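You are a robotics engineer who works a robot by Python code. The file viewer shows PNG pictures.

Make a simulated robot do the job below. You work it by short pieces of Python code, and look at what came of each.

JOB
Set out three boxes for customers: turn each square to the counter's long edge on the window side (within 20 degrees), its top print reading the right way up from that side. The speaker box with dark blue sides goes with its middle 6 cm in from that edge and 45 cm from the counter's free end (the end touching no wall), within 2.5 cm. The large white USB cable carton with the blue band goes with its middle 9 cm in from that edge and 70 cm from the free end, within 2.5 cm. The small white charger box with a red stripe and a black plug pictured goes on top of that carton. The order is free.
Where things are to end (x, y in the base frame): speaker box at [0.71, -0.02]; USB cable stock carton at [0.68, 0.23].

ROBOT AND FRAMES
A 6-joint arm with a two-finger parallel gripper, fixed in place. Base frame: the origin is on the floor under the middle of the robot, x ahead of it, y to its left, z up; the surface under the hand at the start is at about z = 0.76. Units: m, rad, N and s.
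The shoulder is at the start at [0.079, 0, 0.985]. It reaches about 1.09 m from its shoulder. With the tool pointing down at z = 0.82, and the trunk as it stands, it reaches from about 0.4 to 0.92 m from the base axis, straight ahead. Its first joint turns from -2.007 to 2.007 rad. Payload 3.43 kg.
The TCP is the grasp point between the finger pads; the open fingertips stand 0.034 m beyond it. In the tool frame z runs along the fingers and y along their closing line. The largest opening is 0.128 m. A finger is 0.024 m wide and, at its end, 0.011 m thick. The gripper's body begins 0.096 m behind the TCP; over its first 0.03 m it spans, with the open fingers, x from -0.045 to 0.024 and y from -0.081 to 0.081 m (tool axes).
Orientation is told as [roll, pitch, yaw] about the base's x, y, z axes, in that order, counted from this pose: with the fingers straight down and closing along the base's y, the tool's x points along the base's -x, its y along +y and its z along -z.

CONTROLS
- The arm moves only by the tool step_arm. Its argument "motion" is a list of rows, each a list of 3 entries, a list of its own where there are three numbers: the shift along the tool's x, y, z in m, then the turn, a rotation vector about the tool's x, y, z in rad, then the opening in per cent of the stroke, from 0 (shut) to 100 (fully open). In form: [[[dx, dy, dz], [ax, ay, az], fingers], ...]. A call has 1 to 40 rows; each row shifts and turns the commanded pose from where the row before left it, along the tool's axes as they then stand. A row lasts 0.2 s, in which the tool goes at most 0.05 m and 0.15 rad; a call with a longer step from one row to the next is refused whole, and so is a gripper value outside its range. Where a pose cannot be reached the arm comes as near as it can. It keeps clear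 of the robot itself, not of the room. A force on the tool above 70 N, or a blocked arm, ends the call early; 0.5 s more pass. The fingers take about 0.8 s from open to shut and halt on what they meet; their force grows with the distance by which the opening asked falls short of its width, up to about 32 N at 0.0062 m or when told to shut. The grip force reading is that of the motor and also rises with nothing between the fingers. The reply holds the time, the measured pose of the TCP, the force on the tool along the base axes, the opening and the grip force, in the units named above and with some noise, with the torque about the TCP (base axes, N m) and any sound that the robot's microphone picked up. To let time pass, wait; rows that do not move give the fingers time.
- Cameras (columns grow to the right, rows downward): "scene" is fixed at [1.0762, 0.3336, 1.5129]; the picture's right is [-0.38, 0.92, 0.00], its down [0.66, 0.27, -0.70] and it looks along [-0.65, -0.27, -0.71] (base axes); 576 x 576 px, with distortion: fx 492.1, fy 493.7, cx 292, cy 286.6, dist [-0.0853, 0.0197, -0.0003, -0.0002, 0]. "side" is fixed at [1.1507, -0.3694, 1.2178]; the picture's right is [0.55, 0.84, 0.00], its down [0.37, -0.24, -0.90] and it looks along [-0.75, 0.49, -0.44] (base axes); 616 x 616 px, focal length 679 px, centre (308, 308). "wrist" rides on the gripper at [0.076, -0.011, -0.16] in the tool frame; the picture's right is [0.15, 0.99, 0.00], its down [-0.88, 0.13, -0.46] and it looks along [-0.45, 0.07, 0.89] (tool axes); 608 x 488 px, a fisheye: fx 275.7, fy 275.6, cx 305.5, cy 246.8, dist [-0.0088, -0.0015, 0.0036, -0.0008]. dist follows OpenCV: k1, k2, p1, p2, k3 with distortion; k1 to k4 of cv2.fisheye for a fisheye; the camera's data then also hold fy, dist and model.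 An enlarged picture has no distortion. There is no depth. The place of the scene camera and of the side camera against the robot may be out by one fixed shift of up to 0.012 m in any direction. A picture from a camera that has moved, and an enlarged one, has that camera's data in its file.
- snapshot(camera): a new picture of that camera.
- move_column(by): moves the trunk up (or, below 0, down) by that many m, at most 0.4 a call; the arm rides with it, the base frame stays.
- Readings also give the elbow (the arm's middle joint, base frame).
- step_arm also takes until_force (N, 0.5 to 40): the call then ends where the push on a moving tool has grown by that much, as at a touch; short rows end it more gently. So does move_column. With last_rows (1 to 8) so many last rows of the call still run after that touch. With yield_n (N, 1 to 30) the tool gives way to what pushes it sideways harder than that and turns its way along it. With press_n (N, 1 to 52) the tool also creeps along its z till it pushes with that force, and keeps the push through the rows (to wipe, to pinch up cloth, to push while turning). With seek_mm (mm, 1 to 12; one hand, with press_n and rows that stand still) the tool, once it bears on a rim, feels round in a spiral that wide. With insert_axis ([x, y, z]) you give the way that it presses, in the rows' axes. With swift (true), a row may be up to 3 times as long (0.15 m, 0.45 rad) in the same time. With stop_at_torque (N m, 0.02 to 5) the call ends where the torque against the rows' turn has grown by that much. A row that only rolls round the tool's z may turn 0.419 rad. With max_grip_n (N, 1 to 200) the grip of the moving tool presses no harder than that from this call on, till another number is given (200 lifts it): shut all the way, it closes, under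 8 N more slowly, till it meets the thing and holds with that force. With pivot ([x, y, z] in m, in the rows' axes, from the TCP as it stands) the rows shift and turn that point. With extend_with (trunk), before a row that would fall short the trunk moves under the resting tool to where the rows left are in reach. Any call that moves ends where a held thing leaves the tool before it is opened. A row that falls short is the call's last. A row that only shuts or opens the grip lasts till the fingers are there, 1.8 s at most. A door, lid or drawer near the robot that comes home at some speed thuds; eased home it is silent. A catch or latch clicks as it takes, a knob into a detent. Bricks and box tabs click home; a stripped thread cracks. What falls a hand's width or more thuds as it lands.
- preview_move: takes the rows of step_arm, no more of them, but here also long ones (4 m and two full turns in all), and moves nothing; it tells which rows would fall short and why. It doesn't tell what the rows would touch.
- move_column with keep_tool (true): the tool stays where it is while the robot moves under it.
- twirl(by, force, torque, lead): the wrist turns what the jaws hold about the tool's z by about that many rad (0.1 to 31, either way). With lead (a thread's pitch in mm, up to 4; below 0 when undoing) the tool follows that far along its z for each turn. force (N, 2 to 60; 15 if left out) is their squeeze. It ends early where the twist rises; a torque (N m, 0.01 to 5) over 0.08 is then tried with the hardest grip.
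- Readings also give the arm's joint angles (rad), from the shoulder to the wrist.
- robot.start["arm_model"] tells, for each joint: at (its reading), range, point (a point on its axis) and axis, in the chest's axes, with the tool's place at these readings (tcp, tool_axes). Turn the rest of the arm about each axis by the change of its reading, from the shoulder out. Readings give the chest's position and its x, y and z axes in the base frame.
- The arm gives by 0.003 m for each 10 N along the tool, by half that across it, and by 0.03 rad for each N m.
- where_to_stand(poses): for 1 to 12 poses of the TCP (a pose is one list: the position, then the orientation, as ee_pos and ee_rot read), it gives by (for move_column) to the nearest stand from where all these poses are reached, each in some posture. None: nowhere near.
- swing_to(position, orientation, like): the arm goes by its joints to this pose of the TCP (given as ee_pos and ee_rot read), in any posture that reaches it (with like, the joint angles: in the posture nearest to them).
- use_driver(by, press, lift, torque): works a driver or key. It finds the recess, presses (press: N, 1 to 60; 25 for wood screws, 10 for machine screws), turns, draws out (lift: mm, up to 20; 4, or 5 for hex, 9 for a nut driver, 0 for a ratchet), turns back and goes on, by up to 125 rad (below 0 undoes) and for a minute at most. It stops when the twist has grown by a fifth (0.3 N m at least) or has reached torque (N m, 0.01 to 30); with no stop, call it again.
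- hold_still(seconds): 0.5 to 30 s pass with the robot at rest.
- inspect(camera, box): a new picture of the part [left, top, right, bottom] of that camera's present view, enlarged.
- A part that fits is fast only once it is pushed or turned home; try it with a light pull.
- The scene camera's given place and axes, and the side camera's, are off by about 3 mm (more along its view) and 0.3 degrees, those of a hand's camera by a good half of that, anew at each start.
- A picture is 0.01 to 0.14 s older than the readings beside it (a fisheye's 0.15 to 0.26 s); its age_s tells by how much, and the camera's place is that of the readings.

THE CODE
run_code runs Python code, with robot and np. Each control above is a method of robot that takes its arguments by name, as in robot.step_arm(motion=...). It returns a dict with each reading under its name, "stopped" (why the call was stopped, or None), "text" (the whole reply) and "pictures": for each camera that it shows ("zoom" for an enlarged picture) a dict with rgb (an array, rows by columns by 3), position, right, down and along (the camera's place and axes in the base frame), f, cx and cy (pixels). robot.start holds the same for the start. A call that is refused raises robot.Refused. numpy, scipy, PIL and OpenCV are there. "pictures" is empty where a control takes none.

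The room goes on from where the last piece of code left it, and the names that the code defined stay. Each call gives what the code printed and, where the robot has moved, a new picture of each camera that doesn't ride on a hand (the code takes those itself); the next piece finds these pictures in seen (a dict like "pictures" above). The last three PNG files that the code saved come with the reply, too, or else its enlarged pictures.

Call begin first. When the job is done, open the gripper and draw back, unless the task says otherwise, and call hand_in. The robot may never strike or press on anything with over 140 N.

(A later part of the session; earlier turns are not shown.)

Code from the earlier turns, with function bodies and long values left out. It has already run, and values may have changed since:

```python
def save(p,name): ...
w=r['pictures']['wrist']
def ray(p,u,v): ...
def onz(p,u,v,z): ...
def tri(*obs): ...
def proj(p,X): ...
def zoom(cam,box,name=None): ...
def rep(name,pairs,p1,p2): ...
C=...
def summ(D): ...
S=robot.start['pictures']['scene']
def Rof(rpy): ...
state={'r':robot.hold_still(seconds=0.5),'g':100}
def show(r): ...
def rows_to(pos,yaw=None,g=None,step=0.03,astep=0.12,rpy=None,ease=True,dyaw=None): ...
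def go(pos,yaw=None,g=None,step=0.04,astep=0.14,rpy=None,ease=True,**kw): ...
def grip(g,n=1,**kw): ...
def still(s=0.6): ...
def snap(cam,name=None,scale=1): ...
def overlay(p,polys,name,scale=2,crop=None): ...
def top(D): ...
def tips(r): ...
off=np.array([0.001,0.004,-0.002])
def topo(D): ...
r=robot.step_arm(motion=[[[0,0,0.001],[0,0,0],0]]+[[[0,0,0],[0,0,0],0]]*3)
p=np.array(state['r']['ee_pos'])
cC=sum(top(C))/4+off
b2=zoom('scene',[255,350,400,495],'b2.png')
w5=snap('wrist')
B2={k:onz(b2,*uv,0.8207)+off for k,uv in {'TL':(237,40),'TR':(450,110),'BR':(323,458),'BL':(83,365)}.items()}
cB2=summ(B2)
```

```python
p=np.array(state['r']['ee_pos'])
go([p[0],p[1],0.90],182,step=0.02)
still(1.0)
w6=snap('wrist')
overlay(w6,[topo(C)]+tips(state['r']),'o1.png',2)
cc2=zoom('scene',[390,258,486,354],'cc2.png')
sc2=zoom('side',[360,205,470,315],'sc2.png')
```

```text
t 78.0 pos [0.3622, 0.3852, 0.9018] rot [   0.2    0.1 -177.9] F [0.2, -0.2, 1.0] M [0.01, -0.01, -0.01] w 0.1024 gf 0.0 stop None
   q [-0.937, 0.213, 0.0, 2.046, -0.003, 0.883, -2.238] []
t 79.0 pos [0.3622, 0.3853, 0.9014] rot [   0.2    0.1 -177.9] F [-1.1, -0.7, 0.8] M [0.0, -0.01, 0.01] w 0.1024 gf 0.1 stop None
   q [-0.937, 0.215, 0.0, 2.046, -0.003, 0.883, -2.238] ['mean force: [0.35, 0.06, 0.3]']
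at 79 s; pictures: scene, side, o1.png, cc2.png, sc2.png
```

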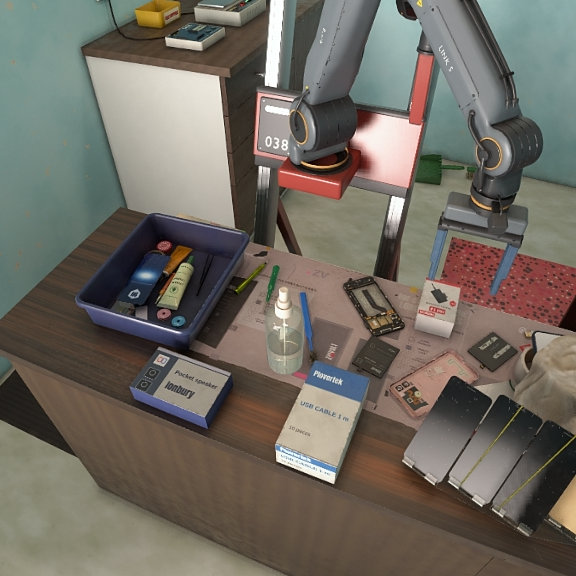

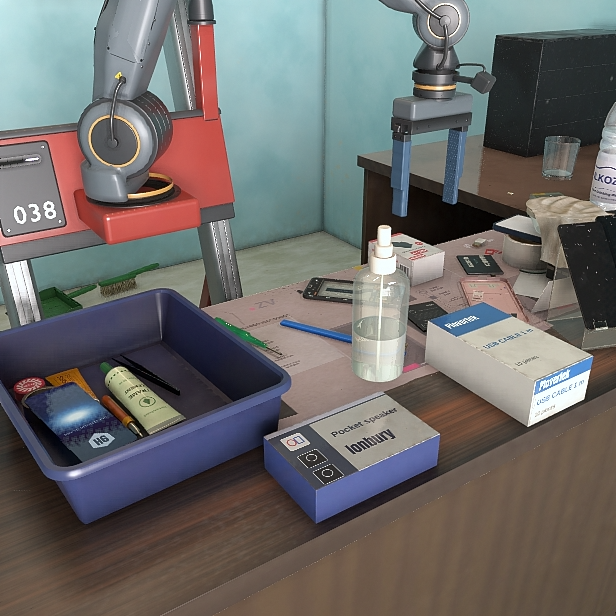

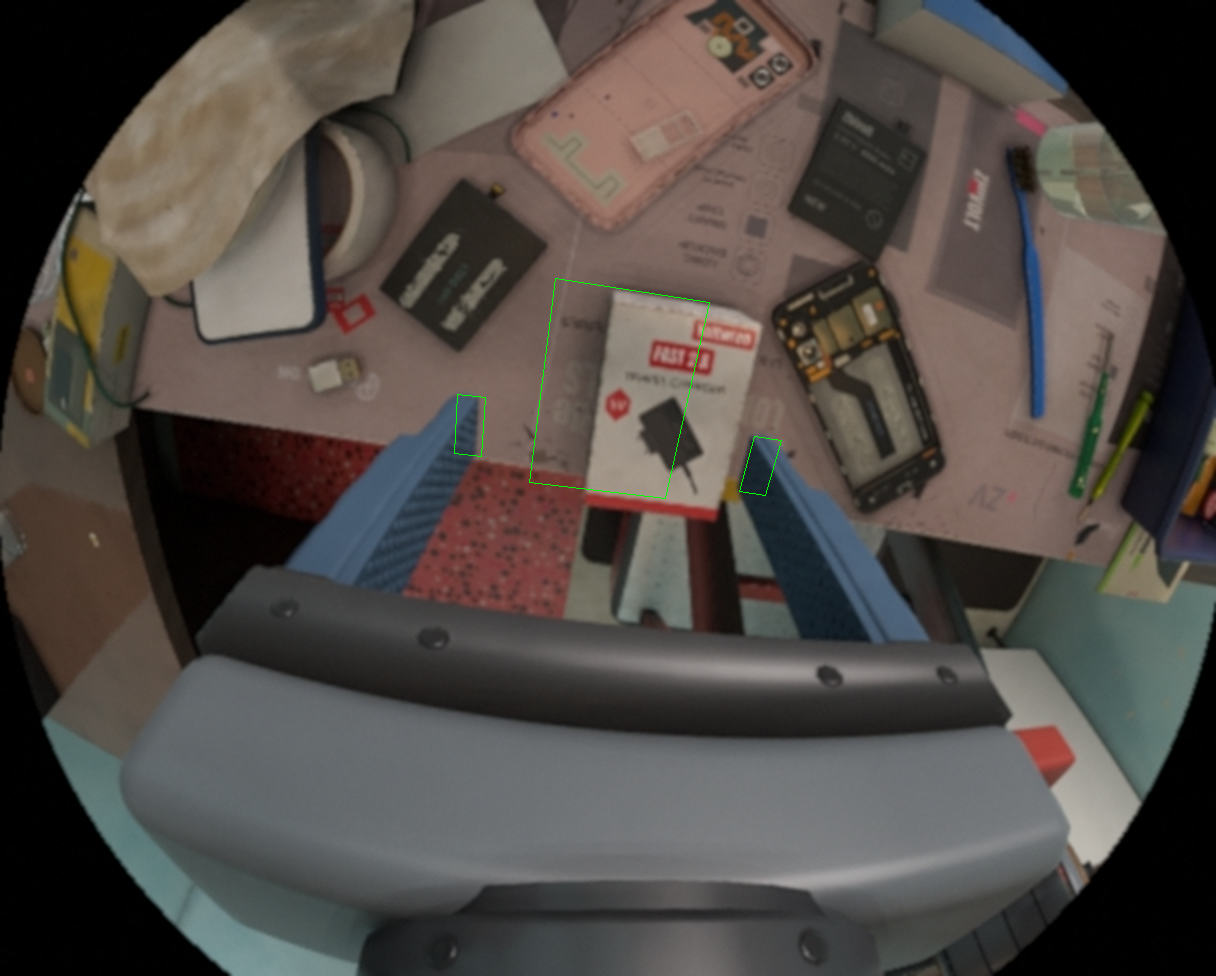

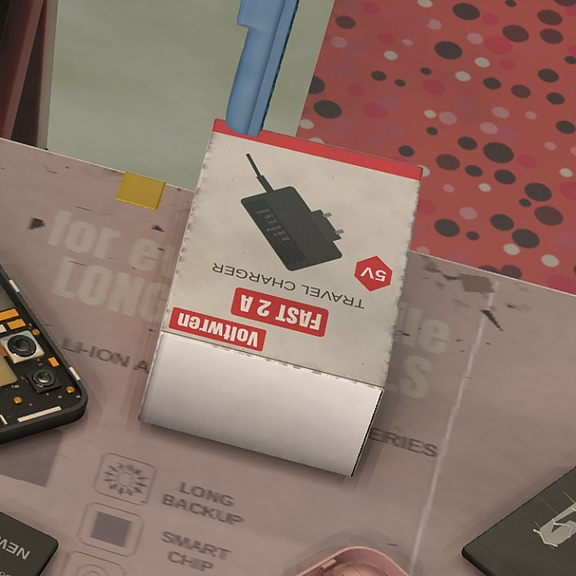

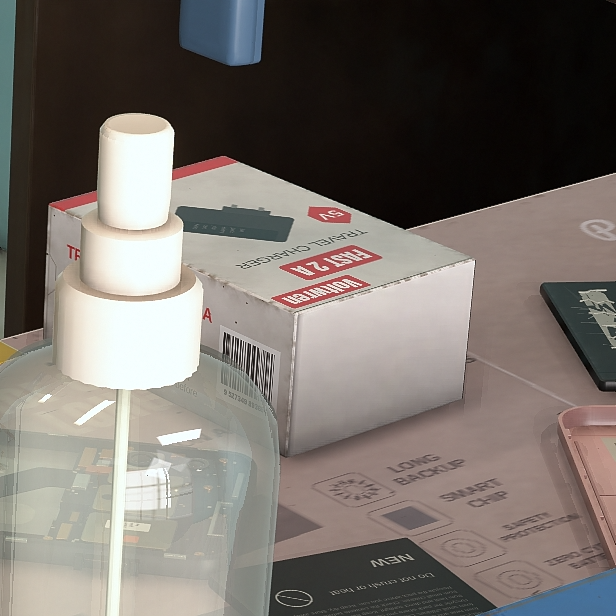

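```python
C=rep('chg',{'TL':((387,388),(475,259)),'TR':((161,330),(295,311)),'BL':((424,167),(226,155)),'BR':((215,118),(48,204))},cc2,sc2)
cC=summ(C)+off
go([cC[0],cC[1],0.865],182,step=0.015)
still(0.8)
w7=snap('wrist')
overlay(w7,[topo(C)]+tips(state['r']),'o1.png',2)
```

```text
chg TL [0.4059 0.3908 0.8052] [0.001, 0.001]
chg TR [0.4095 0.3182 0.8062] [0.0013, 0.0013]
chg BL [0.2999 0.3859 0.8058] [0.0015, 0.0015]
chg BR [0.3019 0.3141 0.8048] [0.0018, 0.0018]
c [0.3543 0.3522 0.8055] w 0.07225623623447824 h 0.10685070114828209 yaw -177.74588126498304 -177.5742710536682
t 80.5 pos [0.3556, 0.3565, 0.8638] rot [  -0.3   -0.1 -177.9] F [0.2, 0.0, 0.8] M [-0.01, 0.04, 0.0] w 0.1024 gf 0.1 stop None
   q [-0.909, 0.213, 0.0, 2.159, 0.007, 0.77, -2.274] []
t 81.3 pos [0.3555, 0.357, 0.8637] rot [  -0.3   -0.1 -177.9] F [-0.4, -0.5, -0.5] M [-0.02, 0.02, 0.0] w 0.1024 gf 0.1 stop None
   q [-0.909, 0.213, 0.0, 2.157, 0.007, 0.768, -2.274] ['mean force: [-0.12, 0.11, -0.12]']
at 81 s; pictures: scene, side, o1.png
```

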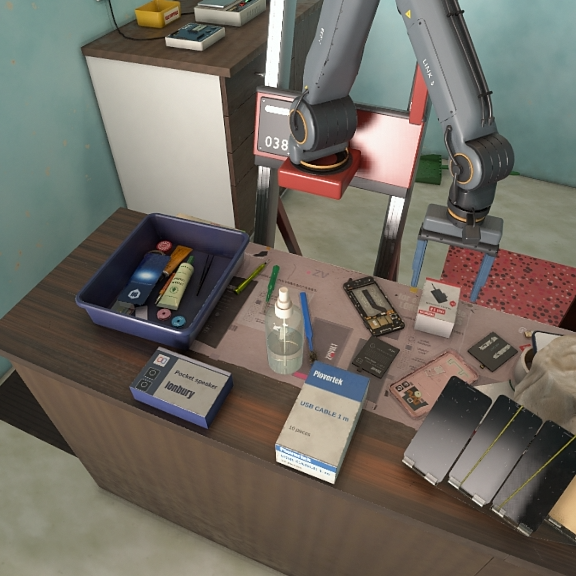

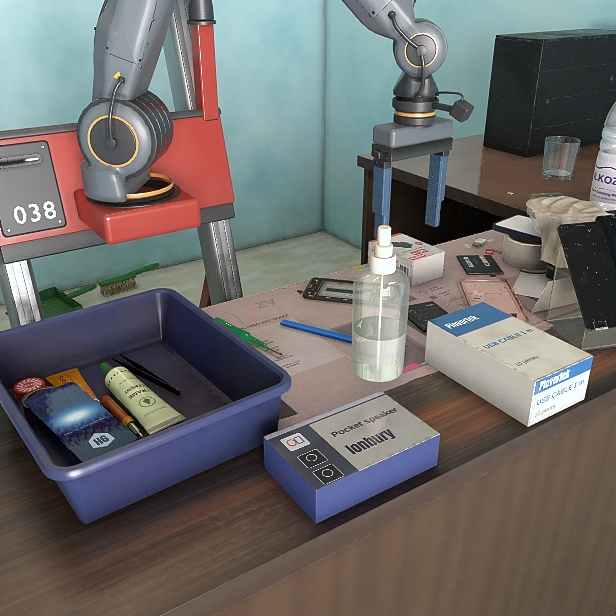

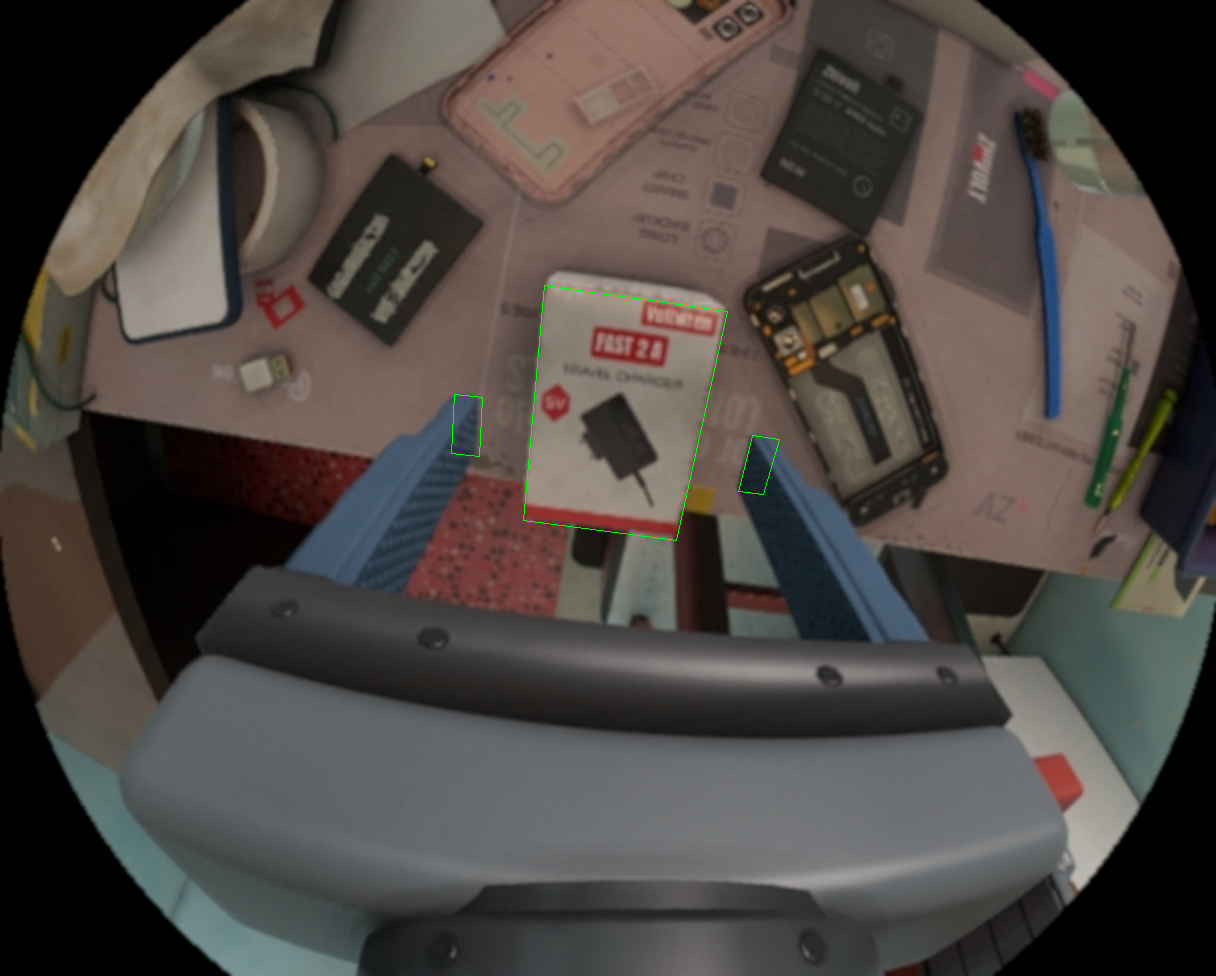

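```python
go([cC[0],cC[1],0.806],182,until_force=5,ease=False,step=0.01)
still(0.5)
w8=snap('wrist')
overlay(w8,[topo(C)]+tips(state['r']),'o1.png',2)
```

```text
t 83.9 pos [0.3572, 0.3564, 0.8043] rot [   0.2   -0.1 -178.2] F [0.2, 0.5, 0.0] M [-0.02, 0.02, -0.01] w 0.1024 gf 0.0 stop None
   q [-0.909, 0.318, 0.0, 2.19, 0.0, 0.635, -2.264] []
t 84.5 pos [0.3573, 0.3564, 0.8045] rot [   0.2    0.1 -178.2] F [0.4, 0.6, -1.5] M [0.0, -0.01, 0.0] w 0.1024 gf 0.2 stop None
   q [-0.909, 0.318, 0.0, 2.19, 0.0, 0.635, -2.264] ['mean force: [-0.32, -0.05, -0.19]']
at 84 s; pictures: scene, side, o1.png
```

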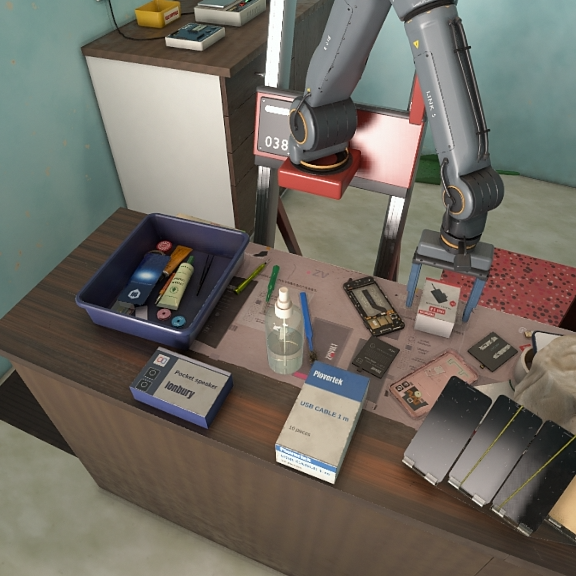

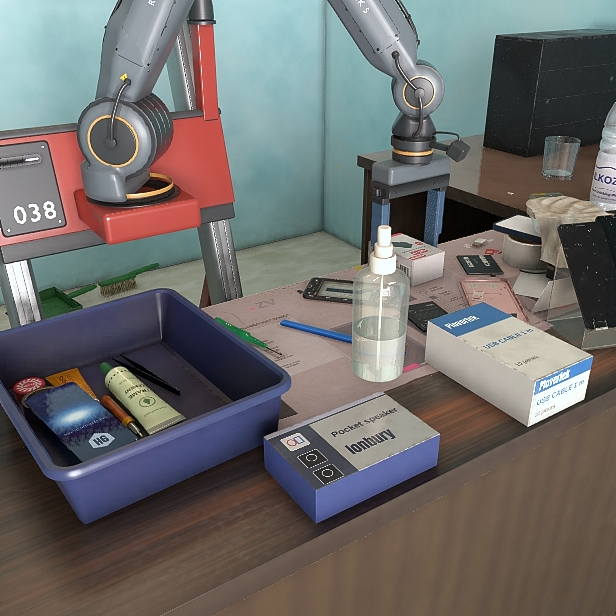

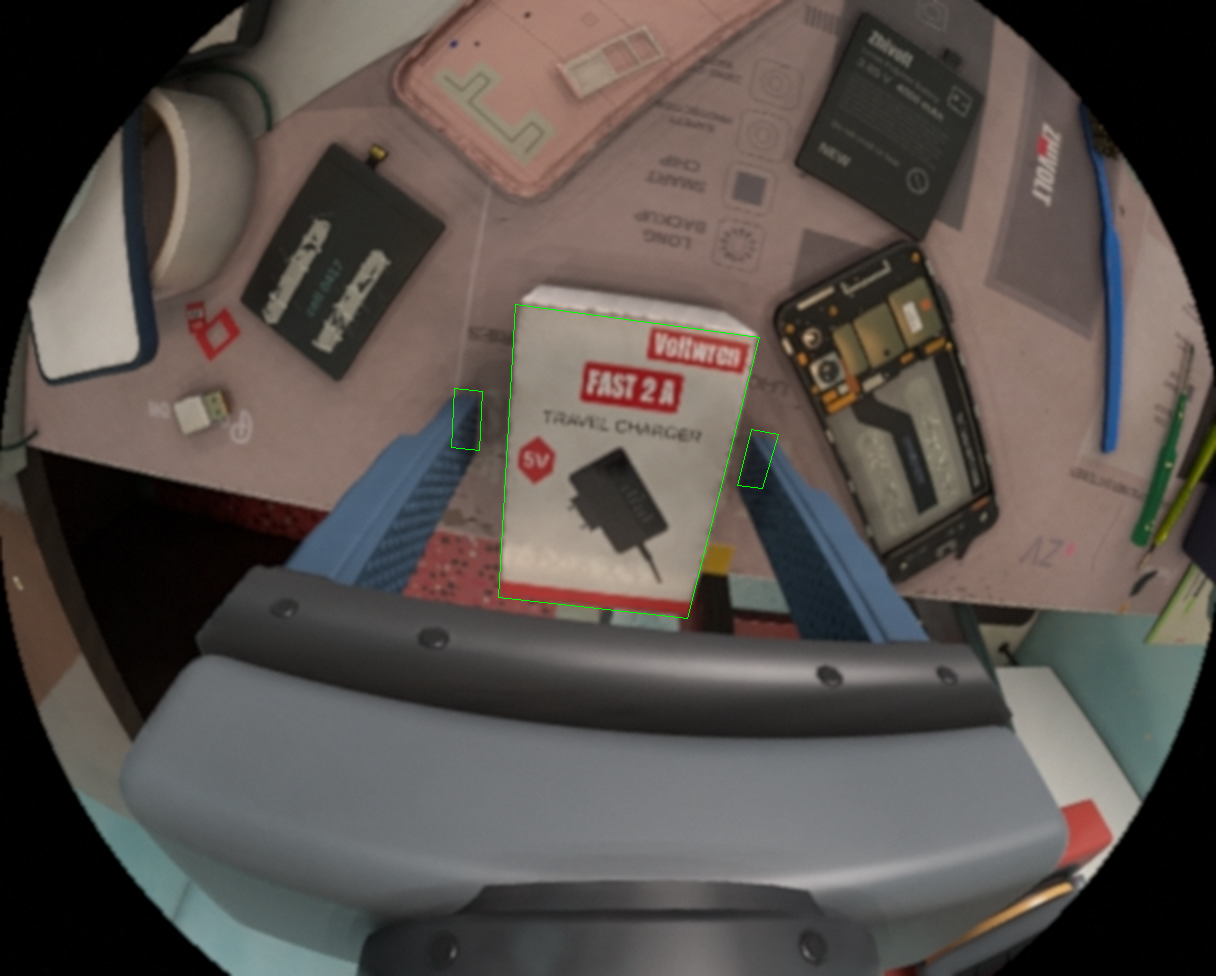

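```python
grip(0,max_grip_n=18)
still(0.6)
pC=np.array(state['r']['ee_pos'])
assert 0.064<state['r']['grip_width']<0.076
go(pC+[0,0,0.04],182,step=0.012)
still(0.8)
go([pC[0],pC[1],1.04],182,step=0.03)
still(0.6)
w9=snap('wrist','w9.png',2)
```

```text
t 86.5 pos [0.3573, 0.3566, 0.8042] rot [   0.2   -0.1 -178.2] F [0.6, -0.3, 0.6] M [-0.01, -0.01, -0.02] w 0.0705 gf 15.6 stop None
   q [-0.909, 0.319, 0.0, 2.189, 0.0, 0.635, -2.264] ['mean force: [-0.11, -0.11, 0.06]']
t 87.2 pos [0.3573, 0.3566, 0.8042] rot [   0.2   -0.1 -178.2] F [0.1, -0.7, 0.1] M [0.0, 0.01, -0.01] w 0.0701 gf 17.5 stop None
   q [-0.909, 0.319, 0.0, 2.189, 0.0, 0.635, -2.264] ['mean force: [0.0, -0.03, 0.36]']
t 88.7 pos [0.3572, 0.3557, 0.8459] rot [   0.2   -0.1 -178.2] F [1.0, -0.3, -0.7] M [0.01, 0.03, 0.04] w 0.0701 gf 18.4 stop None
   q [-0.908, 0.244, 0.0, 2.168, 0.0, 0.731, -2.265] []
t 89.5 pos [0.3574, 0.3557, 0.8461] rot [   0.2   -0.1 -178.2] F [-0.1, -0.2, -0.7] M [-0.01, -0.02, 0.0] w 0.0701 gf 17.7 stop None
   q [-0.908, 0.244, 0.0, 2.168, 0.0, 0.731, -2.265] ['mean force: [0.03, -0.38, -0.94]']
t 91.9 pos [0.3539, 0.3565, 1.0403] rot [  -0.1    0.2 -177.7] F [0.3, -0.8, 0.1] M [0.01, -0.01, 0.02] w 0.0701 gf 18.4 stop None
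   q [-0.915, 0.007, 0.0, 1.936, 0.0, 1.197, -2.269] []
t 92.5 pos [0.3541, 0.3566, 1.0402] rot [  -0.1    0.2 -177.7] F [0.1, -0.6, -1.3] M [-0.02, -0.01, -0.02] w 0.0701 gf 18.3 stop None
   q [-0.913, 0.007, 0.0, 1.936, 0.0, 1.197, -2.269] ['mean force: [-0.24, -0.22, -0.79]']
at 92 s; pictures: scene, side, w9.png
```

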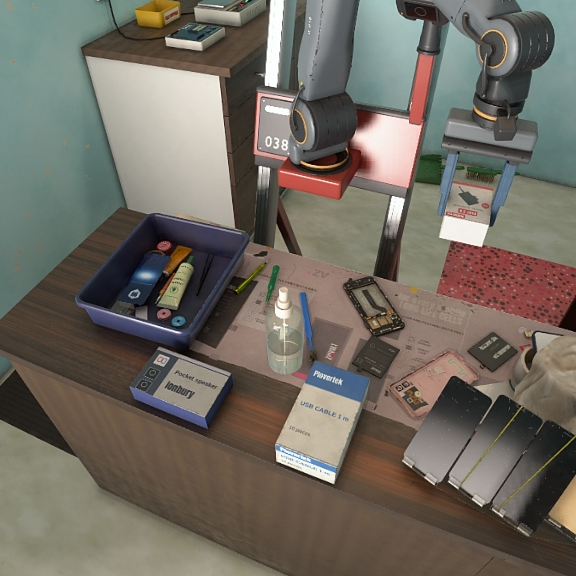

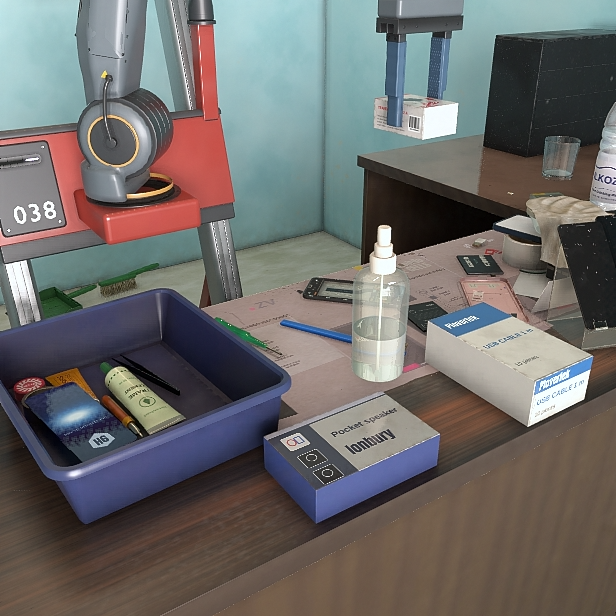

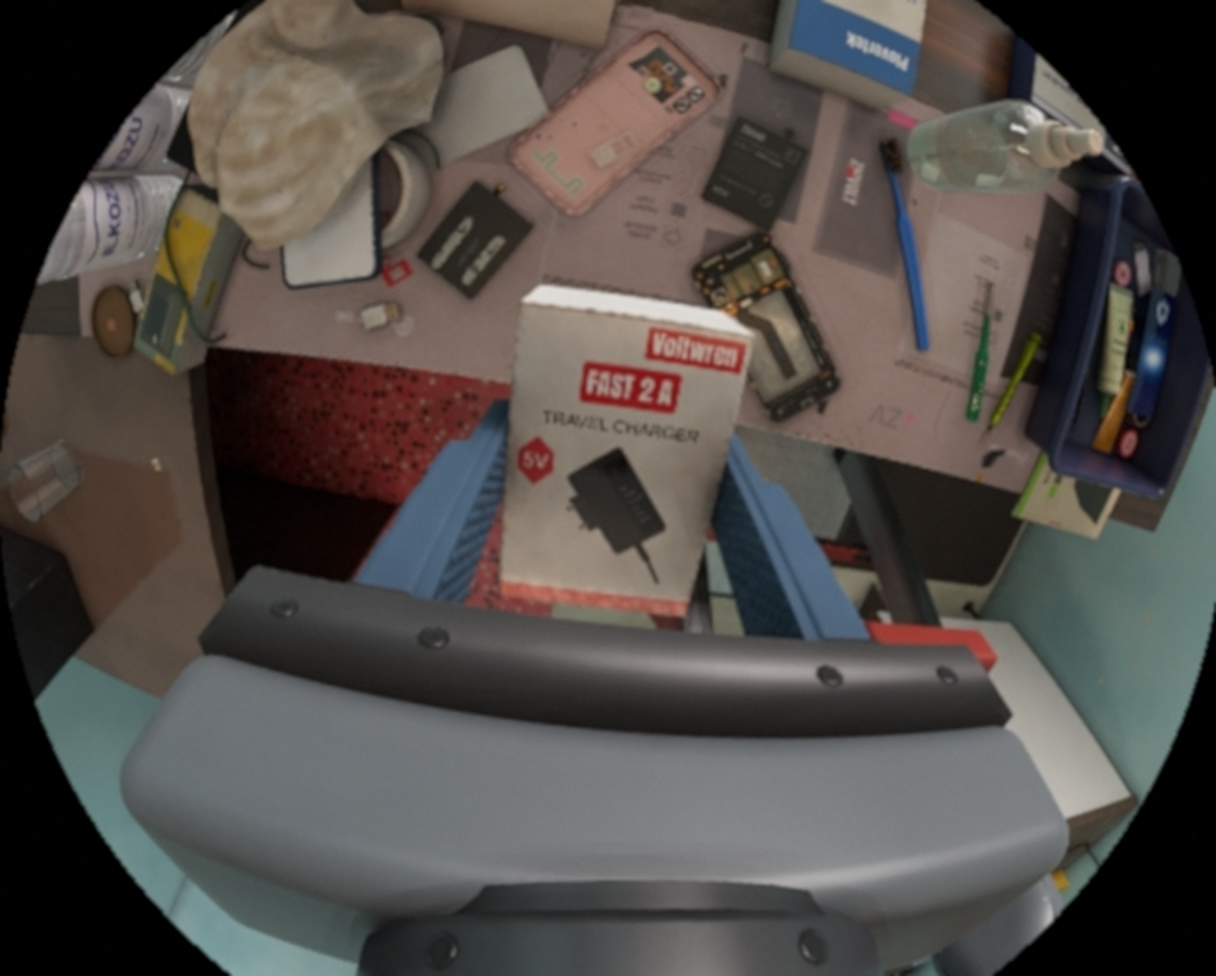

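```python
go([0.52,0.29,1.05],90)
go([cB2[0]-0.002,cB2[1],1.04],0)
go([cB2[0]-0.002,cB2[1],0.895],0,step=0.03)
still(0.8)
w10=snap('wrist')
overlay(w10,[top(B2)],'o1.png',2)
```

```text
t 96.4 pos [0.5227, 0.2898, 1.0493] rot [ 0.  -0.4 90. ] F [0.0, 0.7, -0.8] M [0.02, 0.03, 0.0] w 0.0701 gf 18.4 stop None
   q [-0.574, 0.183, 0.0, 1.703, 0.007, 1.253, -0.997] []
t 100.2 pos [0.6797, 0.2287, 1.039] rot [-0.3  0.  -0.1] F [0.4, 0.8, -0.4] M [-0.03, -0.05, 0.0] w 0.0701 gf 17.6 stop None
   q [-0.367, 0.461, 0.0, 1.33, -0.003, 1.349, 0.37] []
t 102.3 pos [0.6789, 0.2352, 0.8954] rot [ 0.2  0.2 -0.1] F [-0.3, -1.3, -1.0] M [-0.03, -0.05, 0.03] w 0.0701 gf 17.7 stop None
   q [-0.372, 0.565, 0.0, 1.522, 0.005, 1.056, 0.372] []
t 103.1 pos [0.679, 0.2352, 0.8951] rot [ 0.2  0.2 -0.1] F [0.5, 0.7, -0.6] M [-0.05, -0.02, -0.01] w 0.0701 gf 17.7 stop None
   q [-0.372, 0.565, 0.0, 1.522, 0.005, 1.056, 0.372] ['mean force: [-0.15, -0.26, -1.04]']
at 103 s; pictures: scene, side, o1.png
```

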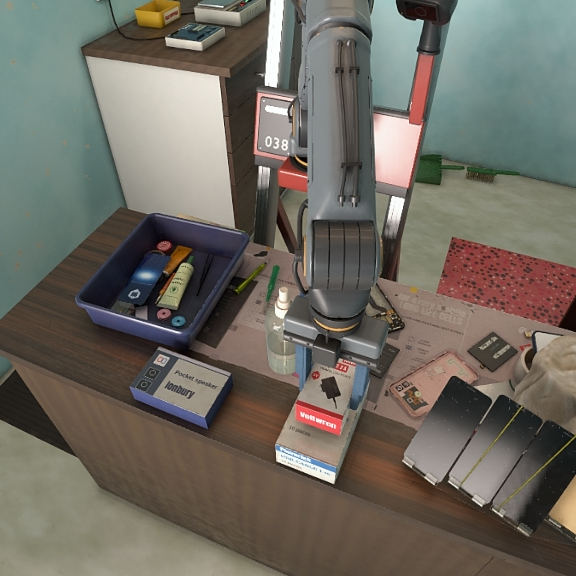

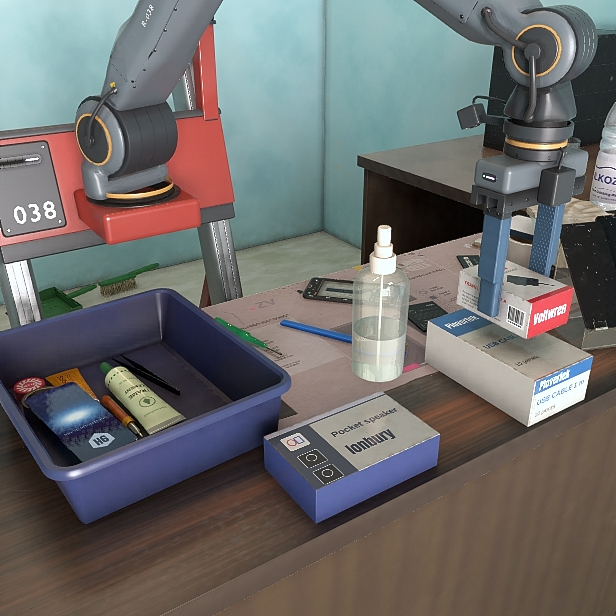

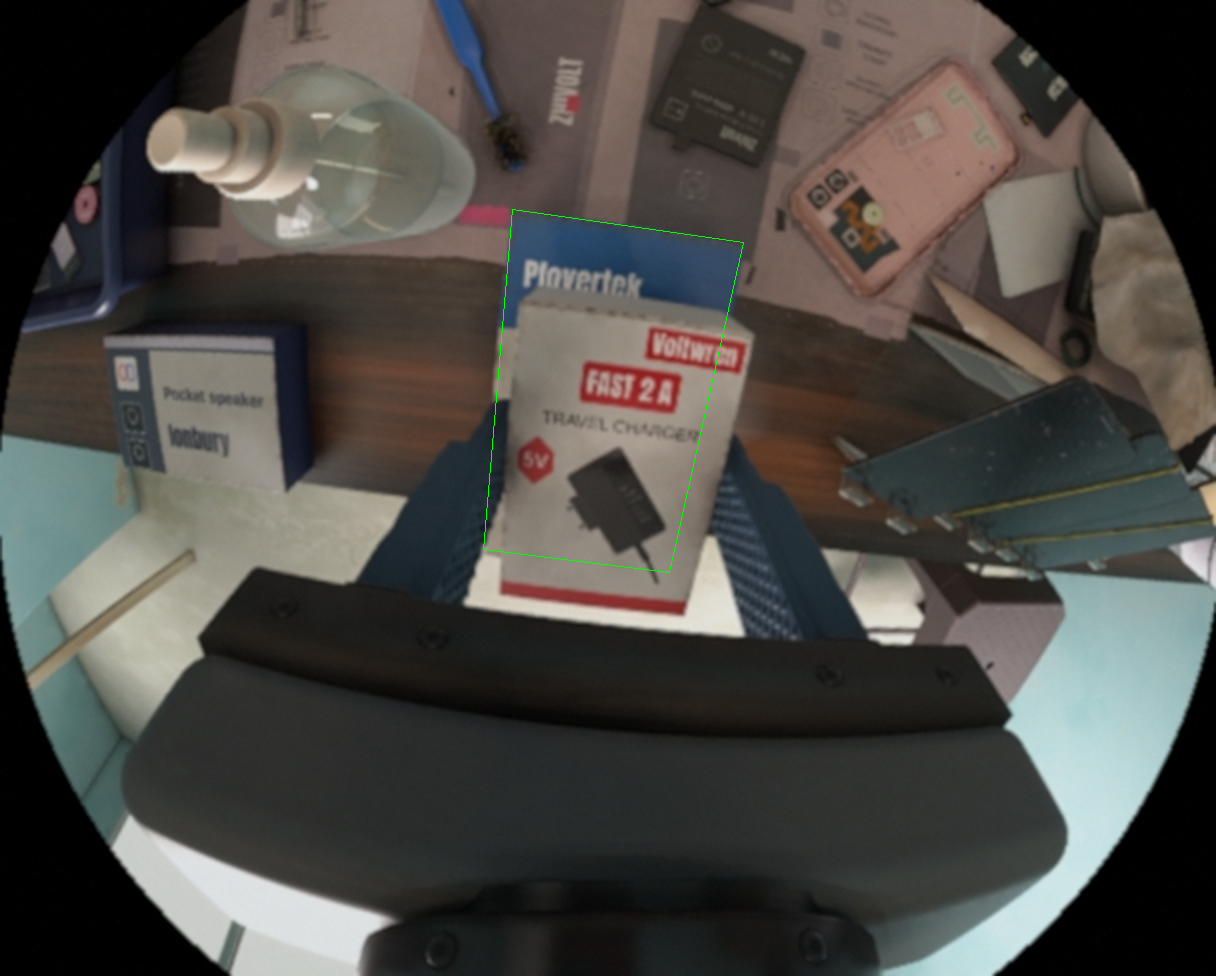

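```python
go([cB2[0]-0.002,cB2[1],0.874],0,step=0.008)
still(0.5)
go([cB2[0]-0.002,cB2[1],0.858],0,step=0.002,ease=False,until_force=4)
still(0.6)
z=zoom('side',[410,240,616,446],'z.png')
```

```text
t 104.4 pos [0.6816, 0.2307, 0.8738] rot [-0.3 -0.1 -0.2] F [-0.7, 0.0, -0.9] M [-0.01, 0.01, 0.0] w 0.0701 gf 17.9 stop None
   q [-0.367, 0.586, 0.0, 1.541, -0.005, 1.016, 0.372] []
t 104.9 pos [0.6816, 0.2306, 0.8739] rot [-0.3 -0.1 -0.2] F [-0.1, 0.5, -1.2] M [-0.01, 0.0, 0.03] w 0.0701 gf 17.9 stop None
   q [-0.367, 0.586, 0.0, 1.541, -0.005, 1.016, 0.372] ['mean force: [-0.44, 0.08, -0.89]']
t 106.7 pos [0.6806, 0.2294, 0.8656] rot [ 0.1  0.  -0.1] F [-1.6, -0.2, 2.2] M [-0.05, -0.1, 0.01] w 0.0701 gf 17.9 stop stopped in row 6: the force on the tool changed by as much as was asked; the commanded pose now lies on the row's line, as far along as the tool got
   q [-0.365, 0.593, 0.0, 1.553, 0.002, 0.995, 0.365] ["stopped in row 6: the force on the tool changed by as much as was asked; the commanded pose now lies on the row's line, as far along as the tool got"]
t 107.3 pos [0.6806, 0.2294, 0.8656] rot [ 0.1 -0.1 -0.1] F [-0.3, -0.9, 1.5] M [0.02, -0.03, 0.01] w 0.0701 gf 18.3 stop None
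   q [-0.365, 0.592, 0.0, 1.553, 0.002, 0.995, 0.365] ['mean force: [-0.58, -0.19, 0.73]']
at 107 s; pictures: scene, side, z.png
```

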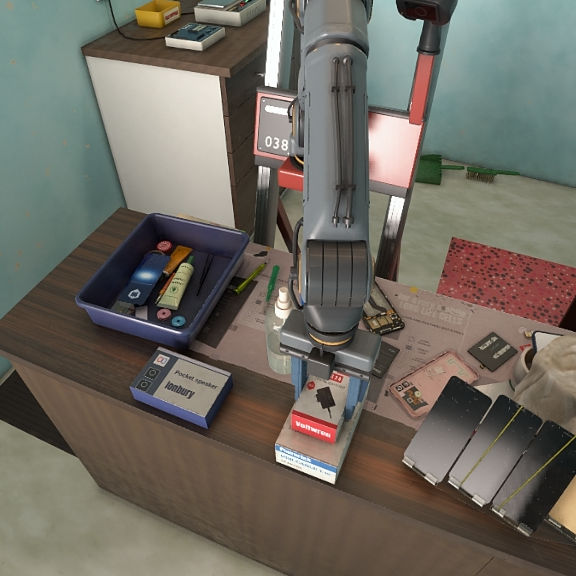

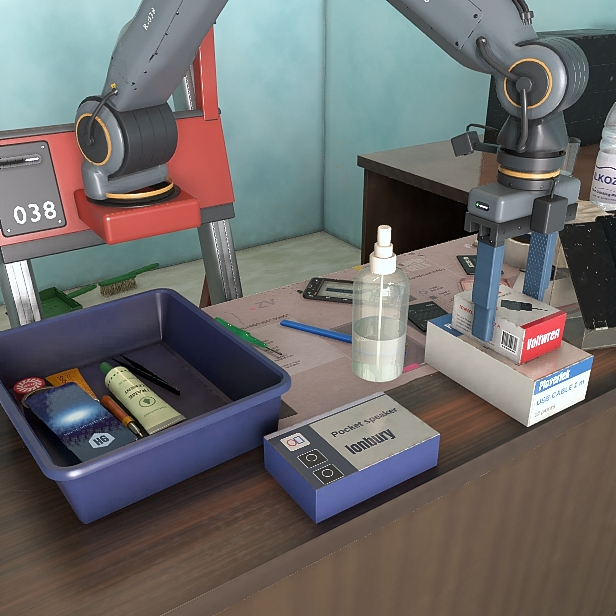

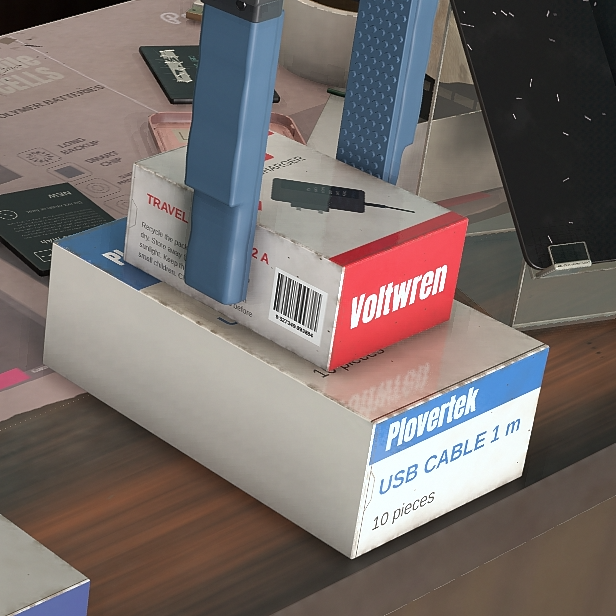

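```python
grip(82); still(0.5)
p=np.array(state['r']['ee_pos'])
go([p[0],p[1],0.94],0,step=0.02)
go([p[0],p[1],1.08],0,g=100)
go([0.586,-0.24,1.08],0)
still(2.0)
fa=zoom('scene',[115,325,255,465],'fa.png')
fb=zoom('scene',[255,345,400,490],'fb.png')
fs=zoom('side',[410,260,616,466],'fs.png')
```

```text
t 108.1 pos [0.6807, 0.2294, 0.8654] rot [ 0.1 -0.1 -0.1] F [-0.2, 0.3, -0.3] M [0.03, -0.03, -0.03] w 0.1053 gf 0.1 stop None
   q [-0.365, 0.593, 0.0, 1.553, 0.002, 0.995, 0.365] ['mean force: [0.0, 0.08, 0.1]']
t 108.6 pos [0.6807, 0.2294, 0.8655] rot [ 0.1 -0.1 -0.1] F [0.4, 1.3, -0.2] M [0.05, 0.03, -0.02] w 0.1053 gf 0.0 stop None
   q [-0.365, 0.593, 0.0, 1.553, 0.002, 0.995, 0.365] ['mean force: [-0.28, -0.11, 0.34]']
t 110.3 pos [0.6809, 0.2286, 0.9389] rot [ 0.1 -0.1  0.4] F [-0.1, 0.1, -0.2] M [-0.03, 0.0, -0.03] w 0.1053 gf 0.0 stop None
   q [-0.363, 0.518, 0.0, 1.484, 0.002, 1.136, 0.356] []
t 111.8 pos [0.681, 0.2283, 1.0824] rot [-0.1  0.2 -0.1] F [0.2, -0.1, 0.7] M [0.01, 0.01, 0.01] w 0.1282 gf 0.0 stop None
   q [-0.361, 0.457, 0.0, 1.234, 0.0, 1.454, 0.363] []
t 115.8 pos [0.5876, -0.2386, 1.0771] rot [ 0.2  0.2 -0.1] F [0.3, 0.5, -0.2] M [0.0, -0.02, 0.03] w 0.1282 gf 0.0 stop None
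   q [0.438, 0.248, 0.0, 1.548, 0.002, 1.349, -0.436] []
t 117.8 pos [0.5875, -0.2384, 1.0771] rot [ 0.1  0.2 -0.1] F [0.9, -0.2, 0.6] M [0.02, 0.02, 0.0] w 0.1282 gf 0.0 stop None
   q [0.438, 0.248, 0.0, 1.55, 0.0, 1.349, -0.436] ['mean force: [0.02, 0.02, 0.02]']
at 118 s; pictures: scene, side, fa.png, fb.png, fs.png
```

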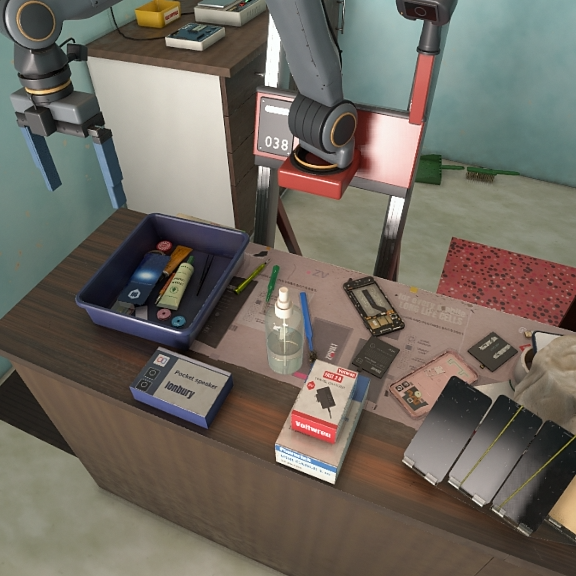

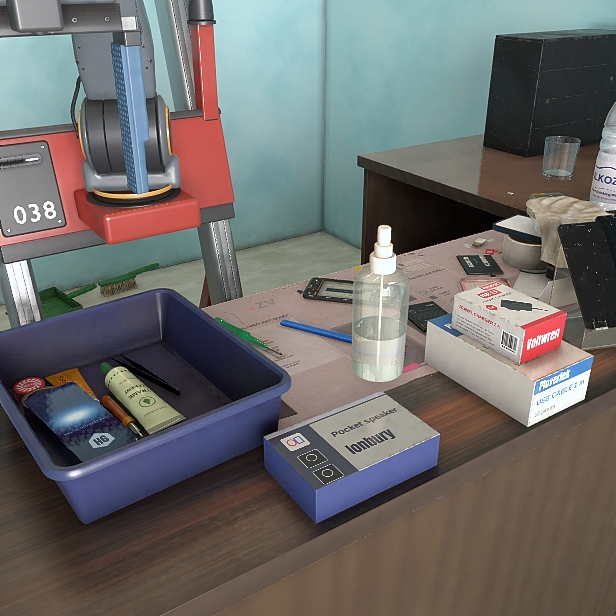

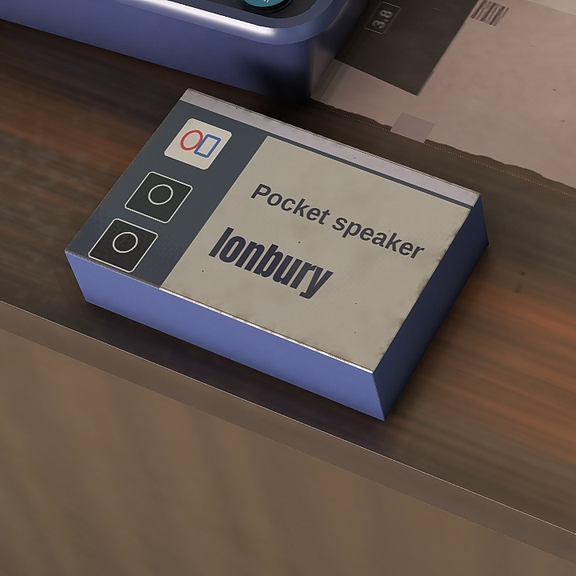

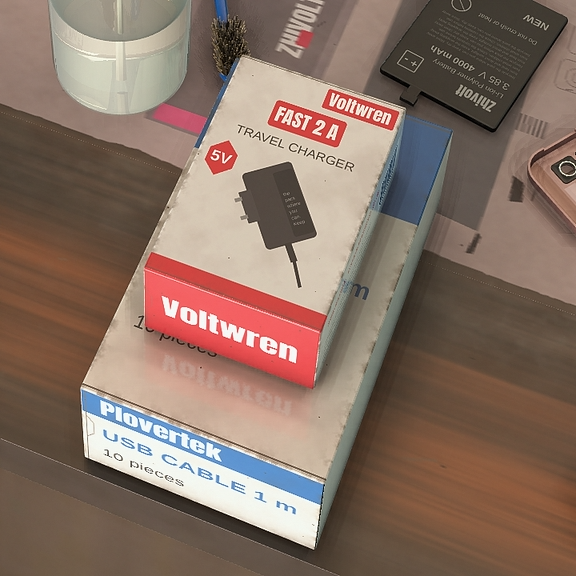

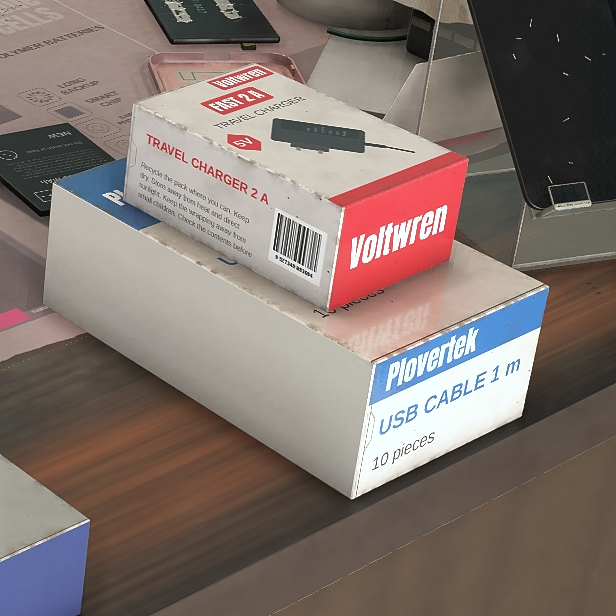

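```python
Af={k:onz(fa,*uv,0.7985)+off for k,uv in {'TL':(188,88),'TR':(480,193),'BR':(373,373),'BL':(65,251)}.items()}
summ(Af)
Bf={'BL':tri((fb,80,387),(fs,373,362))[0]+off,'BR':tri((fb,324,479),(fs,549,286))[0]+off,'TR':onz(fb,451,130,0.8207)+off,'TL':onz(fs,51,181,0.8207)+off}
summ(Bf)
Cf={k:v+off for k,v in rep('chg',{'TL':((241,55),(133,103)),'TR':((406,108),(259,63)),'BR':((321,333),(469,158)),'BL':((144,266),(343,207))},fb,fs).items()}
summ(Cf)
print('window edge',onz(fa,0,302,.76)+off,onz(fb,0,437,.76)+off,'free end',onz(w,176/1,150,0.758),onz(S,112,214,.76)+off)
```

```text
c [ 0.7115 -0.0215  0.7965] w 0.14867705005784315 h 0.09335437532269815 yaw -0.09145911008822563 0.06208797609485856
c [0.6822 0.2309 0.8191] w 0.09927298932759616 h 0.16969448480320629 yaw -0.9136570694276499 -0.06371816963744499
chg TL [0.626  0.1895 0.8658] [0.0007, 0.0007]
chg TR [0.6268 0.2609 0.867 ] [0.0001, 0.0001]
chg BR [0.7333 0.261  0.8667] [0.0, 0.0]
chg BL [0.7326 0.1902 0.8661] [0.0002, 0.0002]
c [0.6807 0.2294 0.8644] w 0.07106991844943765 h 0.10658047499957567 yaw -0.5734951023898972 0.23101073183308363
window edge [ 0.7733 -0.1299  0.758 ] [0.7723 0.146  0.758 ] free end [ 0.5887 -0.4672  0.758 ] [ 0.333  -0.4647  0.758 ]
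at 118 s; pictures: none, as the robot has not moved
```

Request:
hand_in()

```text
Handed in.
```

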